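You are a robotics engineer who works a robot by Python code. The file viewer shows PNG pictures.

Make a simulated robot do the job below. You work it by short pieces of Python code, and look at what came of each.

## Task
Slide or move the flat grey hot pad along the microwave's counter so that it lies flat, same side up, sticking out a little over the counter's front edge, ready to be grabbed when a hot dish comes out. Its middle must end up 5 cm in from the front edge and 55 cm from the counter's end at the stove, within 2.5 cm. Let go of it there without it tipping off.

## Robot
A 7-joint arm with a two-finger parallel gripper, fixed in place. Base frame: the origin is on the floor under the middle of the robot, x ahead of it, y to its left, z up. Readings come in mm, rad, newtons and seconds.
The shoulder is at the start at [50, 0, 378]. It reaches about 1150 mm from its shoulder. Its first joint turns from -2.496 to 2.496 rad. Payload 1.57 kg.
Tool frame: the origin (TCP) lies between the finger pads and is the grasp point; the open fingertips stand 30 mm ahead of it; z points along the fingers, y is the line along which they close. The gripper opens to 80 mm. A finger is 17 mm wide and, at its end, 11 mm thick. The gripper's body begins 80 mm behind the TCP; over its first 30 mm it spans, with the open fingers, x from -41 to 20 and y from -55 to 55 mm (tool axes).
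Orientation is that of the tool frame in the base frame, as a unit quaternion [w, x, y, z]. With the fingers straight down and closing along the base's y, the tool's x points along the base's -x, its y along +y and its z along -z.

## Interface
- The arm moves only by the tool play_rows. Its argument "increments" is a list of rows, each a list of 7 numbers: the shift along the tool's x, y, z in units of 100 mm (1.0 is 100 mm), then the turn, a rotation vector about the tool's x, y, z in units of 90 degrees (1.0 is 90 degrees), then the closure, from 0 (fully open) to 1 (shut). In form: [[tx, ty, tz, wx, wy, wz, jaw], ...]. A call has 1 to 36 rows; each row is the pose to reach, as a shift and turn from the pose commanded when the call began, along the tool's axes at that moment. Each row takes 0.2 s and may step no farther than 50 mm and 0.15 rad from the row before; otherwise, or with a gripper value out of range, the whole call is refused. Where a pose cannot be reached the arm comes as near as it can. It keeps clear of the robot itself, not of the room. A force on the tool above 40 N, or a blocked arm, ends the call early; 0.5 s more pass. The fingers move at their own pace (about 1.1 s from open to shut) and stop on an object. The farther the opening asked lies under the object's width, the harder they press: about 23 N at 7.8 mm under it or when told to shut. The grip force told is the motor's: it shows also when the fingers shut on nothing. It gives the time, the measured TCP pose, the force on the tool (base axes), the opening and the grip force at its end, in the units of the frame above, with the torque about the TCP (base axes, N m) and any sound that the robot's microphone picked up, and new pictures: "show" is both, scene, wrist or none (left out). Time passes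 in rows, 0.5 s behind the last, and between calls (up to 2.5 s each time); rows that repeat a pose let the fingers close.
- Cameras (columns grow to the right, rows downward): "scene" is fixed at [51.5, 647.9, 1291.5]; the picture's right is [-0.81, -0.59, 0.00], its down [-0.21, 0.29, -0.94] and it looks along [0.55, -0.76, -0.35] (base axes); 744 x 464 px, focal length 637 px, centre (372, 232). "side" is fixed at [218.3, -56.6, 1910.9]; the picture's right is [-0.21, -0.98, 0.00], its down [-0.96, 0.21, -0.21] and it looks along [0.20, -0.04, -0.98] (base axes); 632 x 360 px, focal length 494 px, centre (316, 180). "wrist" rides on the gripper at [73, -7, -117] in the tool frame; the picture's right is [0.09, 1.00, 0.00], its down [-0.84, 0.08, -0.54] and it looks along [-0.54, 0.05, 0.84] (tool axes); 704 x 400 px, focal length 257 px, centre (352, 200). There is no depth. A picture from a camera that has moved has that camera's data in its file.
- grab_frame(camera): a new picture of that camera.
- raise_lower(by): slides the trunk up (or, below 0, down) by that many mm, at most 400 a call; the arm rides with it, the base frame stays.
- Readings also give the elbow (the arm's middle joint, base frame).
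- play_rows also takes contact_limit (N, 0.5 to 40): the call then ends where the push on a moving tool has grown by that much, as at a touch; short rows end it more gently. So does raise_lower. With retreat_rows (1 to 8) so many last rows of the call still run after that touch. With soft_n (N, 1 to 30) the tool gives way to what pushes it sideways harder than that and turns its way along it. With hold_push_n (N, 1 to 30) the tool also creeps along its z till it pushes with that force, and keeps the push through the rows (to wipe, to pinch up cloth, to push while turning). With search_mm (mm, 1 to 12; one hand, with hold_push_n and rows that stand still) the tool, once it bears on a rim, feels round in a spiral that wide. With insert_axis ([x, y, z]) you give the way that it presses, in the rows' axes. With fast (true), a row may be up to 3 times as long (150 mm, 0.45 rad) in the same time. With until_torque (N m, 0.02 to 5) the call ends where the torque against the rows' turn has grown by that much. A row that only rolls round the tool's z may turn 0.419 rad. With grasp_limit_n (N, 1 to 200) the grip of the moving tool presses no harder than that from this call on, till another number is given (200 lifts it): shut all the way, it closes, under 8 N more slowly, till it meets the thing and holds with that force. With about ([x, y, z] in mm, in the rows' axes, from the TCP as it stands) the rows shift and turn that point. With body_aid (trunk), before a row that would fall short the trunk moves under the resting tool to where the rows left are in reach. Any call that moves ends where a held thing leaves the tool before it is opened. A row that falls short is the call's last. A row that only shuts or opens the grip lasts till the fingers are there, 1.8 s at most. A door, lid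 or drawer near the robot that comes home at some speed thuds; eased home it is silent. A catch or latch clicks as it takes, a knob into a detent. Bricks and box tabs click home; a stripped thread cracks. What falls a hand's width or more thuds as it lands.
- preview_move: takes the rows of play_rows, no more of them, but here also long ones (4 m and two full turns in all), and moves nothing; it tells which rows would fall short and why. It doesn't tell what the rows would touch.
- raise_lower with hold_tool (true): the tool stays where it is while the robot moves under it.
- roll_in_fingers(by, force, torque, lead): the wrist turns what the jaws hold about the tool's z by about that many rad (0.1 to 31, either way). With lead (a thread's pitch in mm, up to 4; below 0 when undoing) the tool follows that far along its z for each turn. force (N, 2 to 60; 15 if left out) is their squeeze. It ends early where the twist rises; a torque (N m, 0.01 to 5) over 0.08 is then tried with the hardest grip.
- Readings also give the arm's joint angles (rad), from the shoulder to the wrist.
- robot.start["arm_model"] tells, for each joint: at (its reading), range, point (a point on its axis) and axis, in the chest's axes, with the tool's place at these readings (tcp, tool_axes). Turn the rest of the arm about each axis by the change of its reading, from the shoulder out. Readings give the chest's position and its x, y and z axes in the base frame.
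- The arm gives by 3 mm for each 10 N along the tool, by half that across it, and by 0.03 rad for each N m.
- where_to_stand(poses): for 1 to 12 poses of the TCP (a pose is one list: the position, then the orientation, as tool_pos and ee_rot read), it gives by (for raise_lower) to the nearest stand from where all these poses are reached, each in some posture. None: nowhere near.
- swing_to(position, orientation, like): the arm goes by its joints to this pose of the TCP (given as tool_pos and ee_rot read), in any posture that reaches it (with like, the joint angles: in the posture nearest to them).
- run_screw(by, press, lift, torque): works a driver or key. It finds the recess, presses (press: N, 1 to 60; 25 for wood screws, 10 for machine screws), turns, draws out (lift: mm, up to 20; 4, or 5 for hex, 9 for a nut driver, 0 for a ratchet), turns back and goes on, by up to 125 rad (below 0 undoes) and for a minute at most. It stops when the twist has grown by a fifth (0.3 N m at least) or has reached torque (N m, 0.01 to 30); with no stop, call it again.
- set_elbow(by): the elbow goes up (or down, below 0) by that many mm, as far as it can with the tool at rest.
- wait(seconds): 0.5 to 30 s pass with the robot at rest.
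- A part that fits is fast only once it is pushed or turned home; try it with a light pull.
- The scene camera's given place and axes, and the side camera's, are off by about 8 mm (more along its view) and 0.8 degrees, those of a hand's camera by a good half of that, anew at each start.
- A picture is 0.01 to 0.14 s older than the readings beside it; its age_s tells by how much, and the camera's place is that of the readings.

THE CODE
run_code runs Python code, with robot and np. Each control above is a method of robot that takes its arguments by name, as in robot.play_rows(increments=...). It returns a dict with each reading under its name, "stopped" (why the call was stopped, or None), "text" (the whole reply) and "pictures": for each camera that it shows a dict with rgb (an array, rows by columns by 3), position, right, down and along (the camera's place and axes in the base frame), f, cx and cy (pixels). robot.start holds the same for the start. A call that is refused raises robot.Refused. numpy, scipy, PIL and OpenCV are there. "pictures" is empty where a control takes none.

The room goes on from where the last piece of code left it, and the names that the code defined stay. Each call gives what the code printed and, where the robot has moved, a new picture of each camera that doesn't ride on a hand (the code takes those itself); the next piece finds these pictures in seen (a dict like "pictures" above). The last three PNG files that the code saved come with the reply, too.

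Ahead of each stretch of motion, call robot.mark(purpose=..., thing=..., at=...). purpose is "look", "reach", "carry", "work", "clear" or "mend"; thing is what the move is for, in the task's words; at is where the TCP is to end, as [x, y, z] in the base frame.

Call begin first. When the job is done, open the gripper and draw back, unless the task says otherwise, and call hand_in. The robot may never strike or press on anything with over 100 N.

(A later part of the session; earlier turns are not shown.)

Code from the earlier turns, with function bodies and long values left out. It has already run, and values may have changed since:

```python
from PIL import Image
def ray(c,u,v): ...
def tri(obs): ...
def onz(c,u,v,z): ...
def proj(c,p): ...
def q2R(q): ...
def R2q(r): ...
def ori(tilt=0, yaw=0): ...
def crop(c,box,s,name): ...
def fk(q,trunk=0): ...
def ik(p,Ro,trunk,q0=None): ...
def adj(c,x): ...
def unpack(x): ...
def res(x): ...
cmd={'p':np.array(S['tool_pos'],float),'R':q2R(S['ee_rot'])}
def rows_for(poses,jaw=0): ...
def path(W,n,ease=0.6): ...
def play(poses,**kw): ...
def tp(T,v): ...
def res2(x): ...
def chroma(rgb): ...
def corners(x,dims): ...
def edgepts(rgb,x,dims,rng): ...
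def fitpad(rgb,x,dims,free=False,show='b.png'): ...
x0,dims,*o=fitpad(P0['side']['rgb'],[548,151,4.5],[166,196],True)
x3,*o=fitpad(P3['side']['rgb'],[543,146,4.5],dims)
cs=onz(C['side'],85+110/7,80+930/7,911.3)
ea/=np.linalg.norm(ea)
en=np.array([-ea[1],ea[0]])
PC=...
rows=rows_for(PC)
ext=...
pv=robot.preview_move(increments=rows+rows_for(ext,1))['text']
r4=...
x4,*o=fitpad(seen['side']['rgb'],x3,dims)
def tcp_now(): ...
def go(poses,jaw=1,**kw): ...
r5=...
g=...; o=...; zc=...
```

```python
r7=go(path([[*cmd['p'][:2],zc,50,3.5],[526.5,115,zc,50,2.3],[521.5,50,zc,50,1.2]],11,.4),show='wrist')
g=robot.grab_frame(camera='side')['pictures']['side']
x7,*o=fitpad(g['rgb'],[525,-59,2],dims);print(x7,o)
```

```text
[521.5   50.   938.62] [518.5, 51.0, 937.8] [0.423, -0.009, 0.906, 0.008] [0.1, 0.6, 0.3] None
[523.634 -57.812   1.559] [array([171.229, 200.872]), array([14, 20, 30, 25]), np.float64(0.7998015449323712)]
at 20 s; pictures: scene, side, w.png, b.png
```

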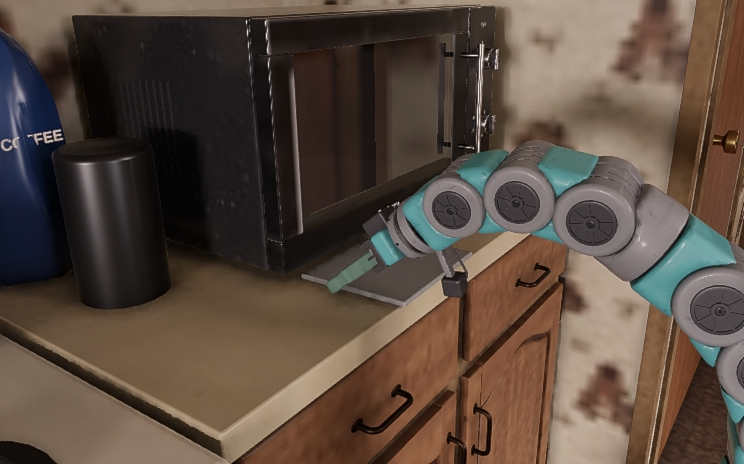

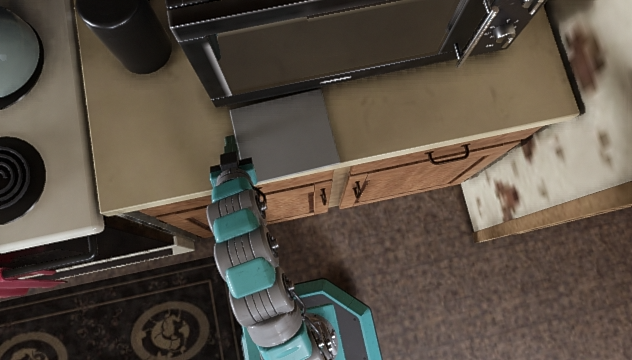

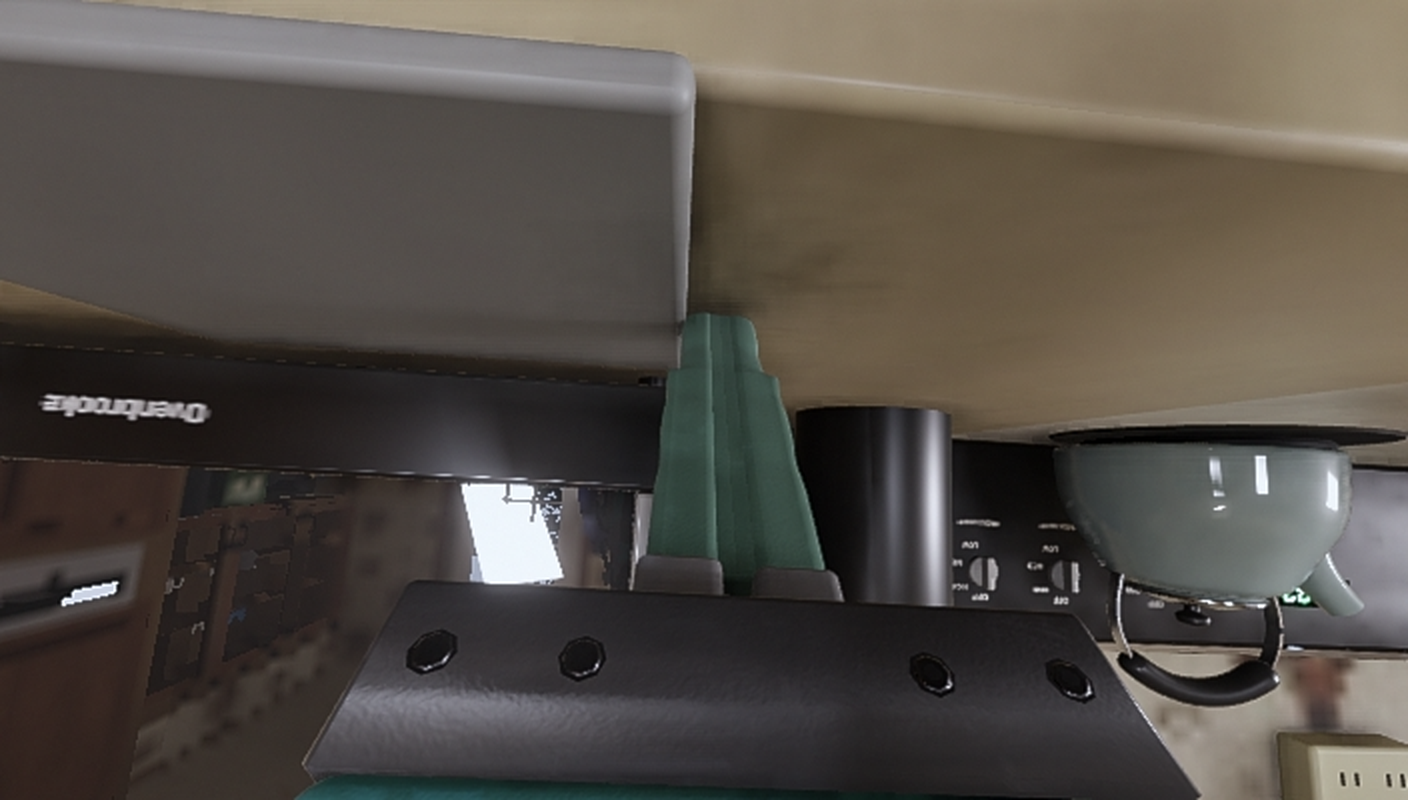

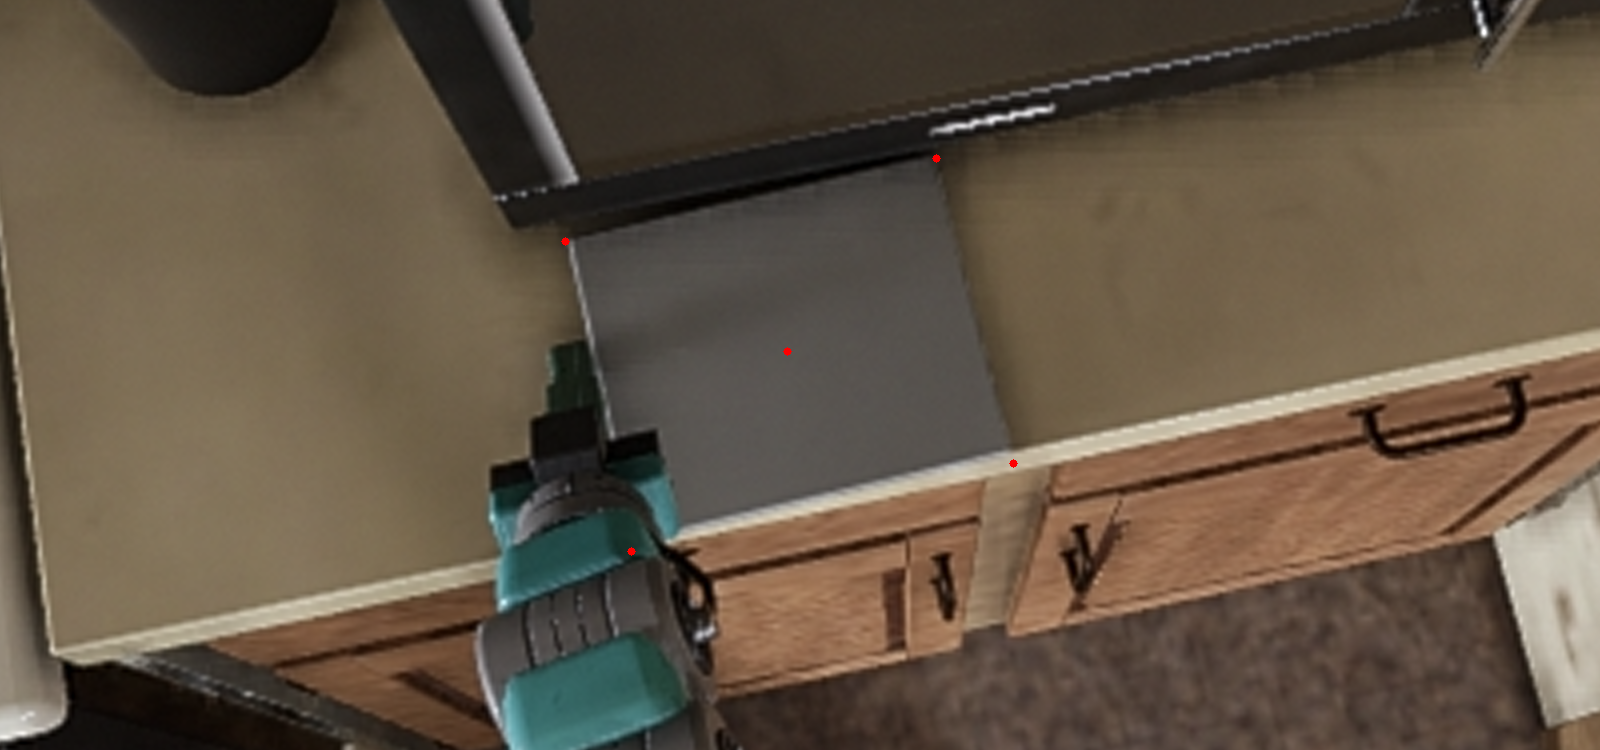

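```python
robot.mark(purpose='work',thing='hot pad',at=[495,-103,939])
r8=go(path([[*cmd['p'][:2],zc,50,1.2],[510,-27,zc+.3,50,.5],[495.5,-103.3,zc+.3,50,0]],13,.5),show='wrist')
g=robot.grab_frame(camera='side')['pictures']['side']
x8,*o=fitpad(g['rgb'],[499,-212,1],dims);print(x8,o)
print('along',(x8[:2]-cs[:2])@ea,'in',(x8[:2]-cs[:2])@en)
```

```text
[ 495.5  -103.3   938.92] [494.9, -103.5, 938.9] [0.421, 0.0, 0.907, 0.001] [0.1, -0.1, 0.5] None
[ 503.435 -212.933    2.989] [array([171.229, 200.872]), array([10, 30, 28, 25]), np.float64(0.4500293691956202)]
along 550.9082201188703 in 55.4185624050346
at 23 s; pictures: scene, side, w.png, b.png
```

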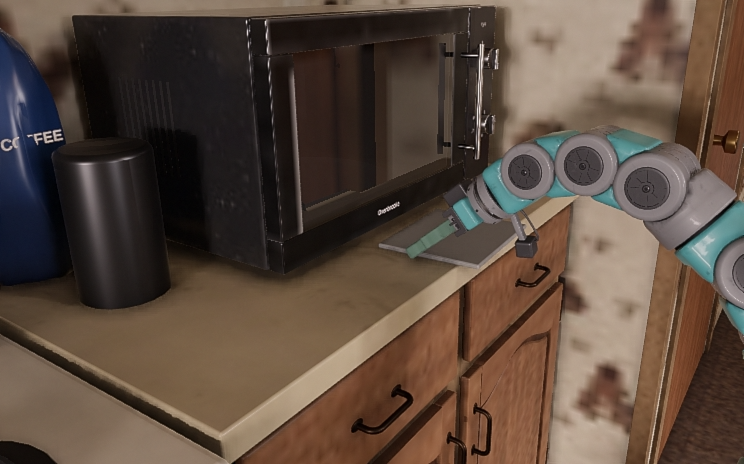

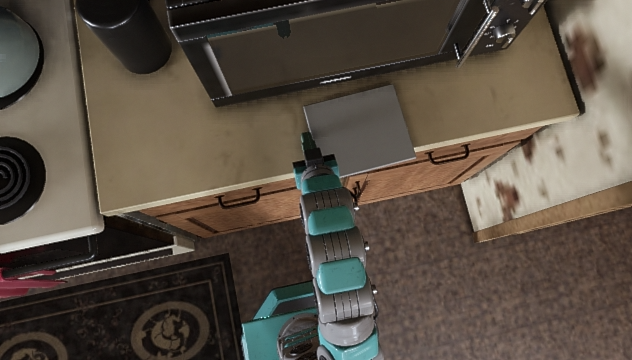

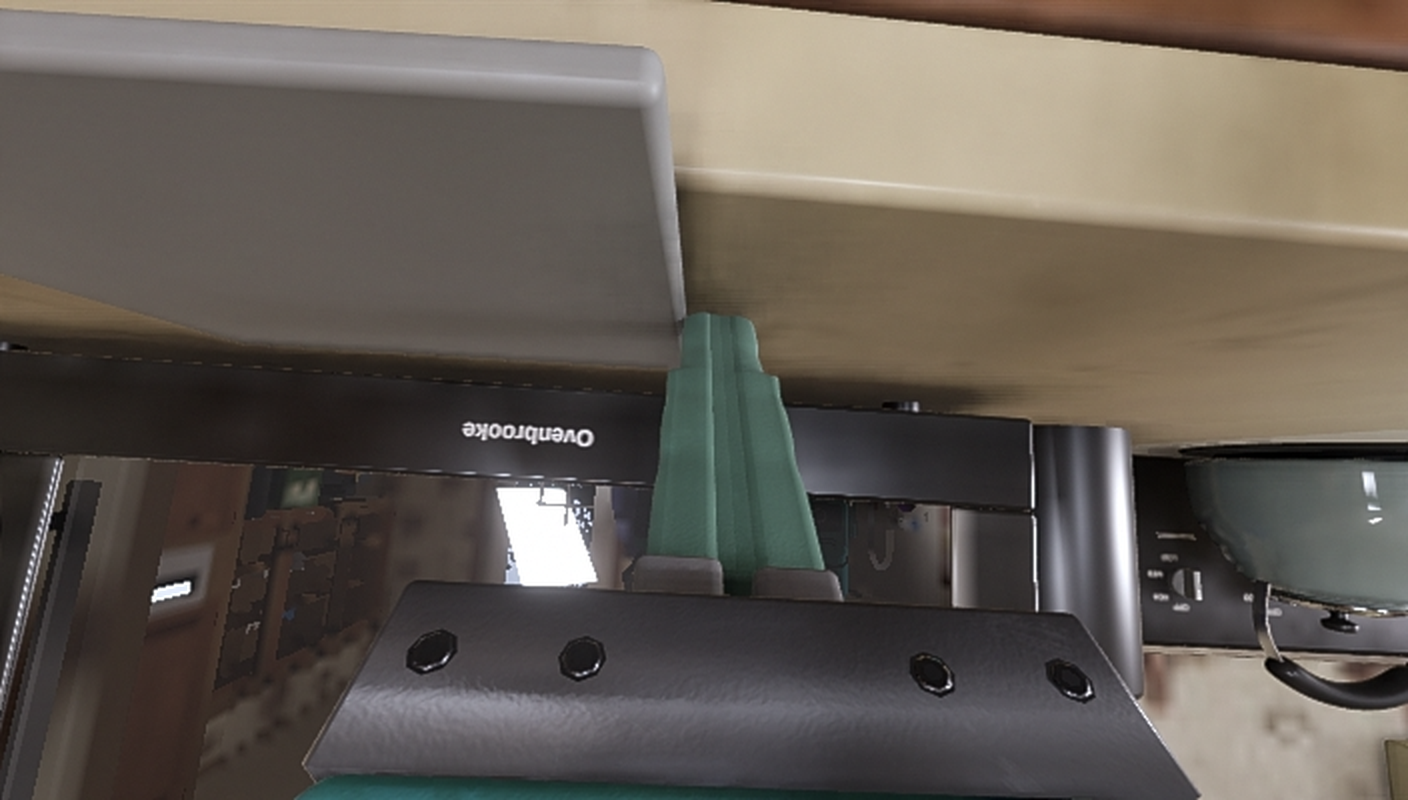

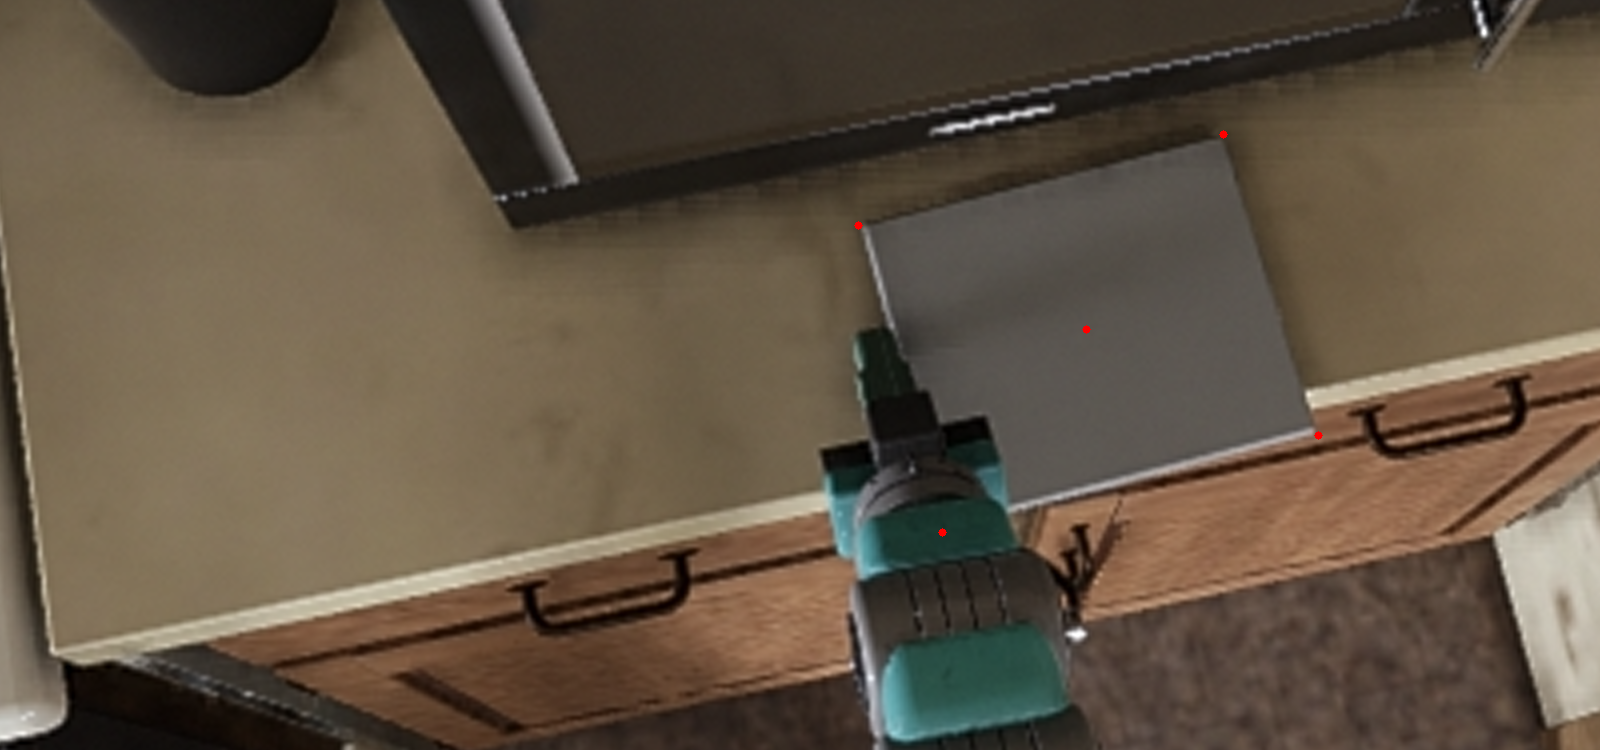

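```python
PD=path([[*cmd['p'],50,0],[492,-90,953,50,0],[470,-68,985,50,0],[380,-35,1010,52,0]],10,.6)
rows=rows_for(PD,1)
for r_,(p,_) in zip(rows,PD):
    if p[2]>968:r_[6]=0
pv=robot.preview_move(increments=rows)['text'];print(pv)
if 'every row' in pv:
    robot.mark(purpose='clear',thing='hot pad',at=[380,-35,1010])
    r9=robot.play_rows(increments=rows);print(r9['text'])
    g=robot.grab_frame(camera='side')['pictures']['side']
    x9,*o=fitpad(g['rgb'],x8,dims);print(x9,o)
    print('along',(x9[:2]-cs[:2])@ea,'in',(x9[:2]-cs[:2])@en)
```

```text
every row is in reach
time: 26.0
tool_pos: [380.0, -34.7, 1009.9]
ee_rot: [0.436, 0.002, 0.9, 0.0]
ft_force: [0.7, -0.3, -0.6]
torque: [-0.01, -0.01, 0.02]
width: 79.9
finger_force: 0.0
joint angles: [-0.208, -0.113, 0.061, 0.243, -0.265, 0.534, 0.056]
elbow: [-7.1, -47.1, 1014.2]
joints allow a turn about the tool's z of: [2.269, -3.491]
trunk travel left (down, up): [-98.0, 112.0]
chest position: [-1.0, -0.4, 463.0]
chest axes: [[1.0, 0.0, 0.0006], [0.0, 1.0, -0.0007], [-0.0006, 0.0007, 1.0]]
[ 503.369 -212.965    2.856] [array([171.229, 200.872]), array([28, 30, 28, 30]), np.float64(0.3696958456237249)]
along 550.9403996317462 in 55.3526704941549
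at 26 s; pictures: scene, side, b.png
```

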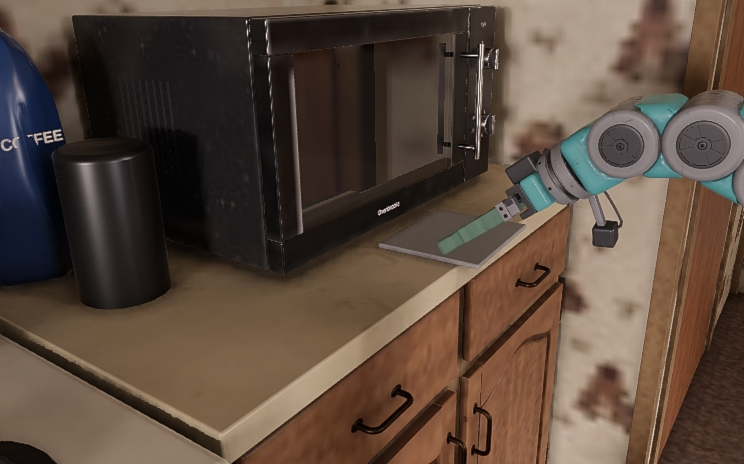

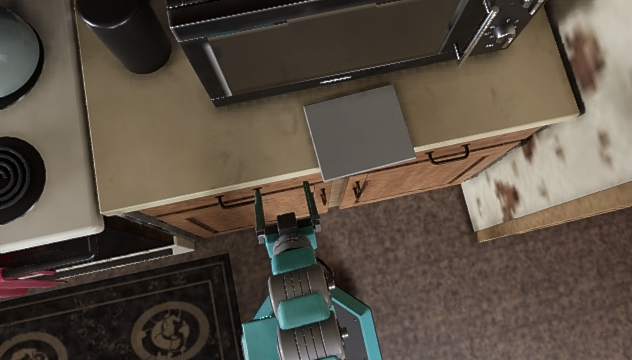

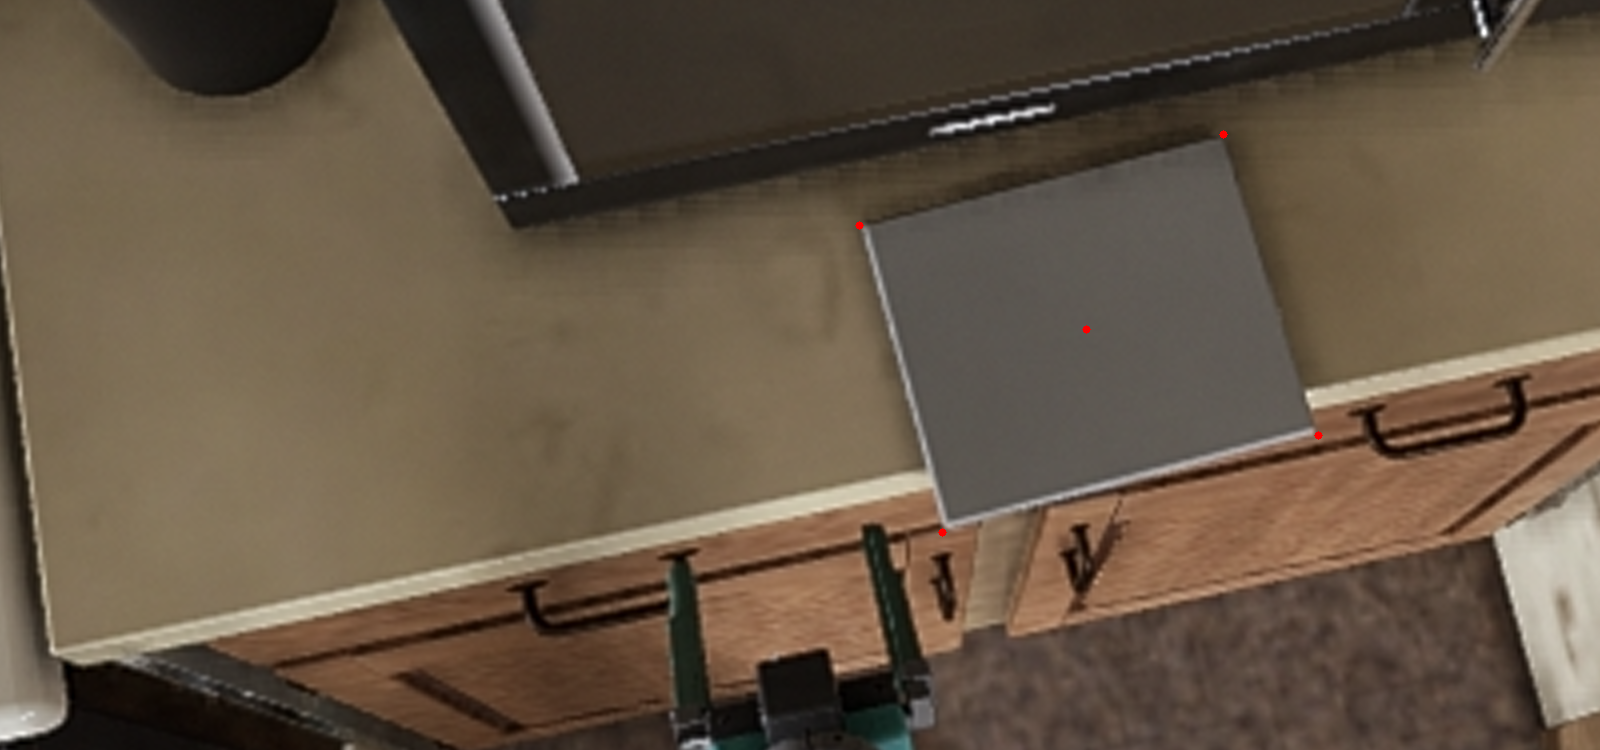

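Request:
hand_in()

```text
Handed in.
```

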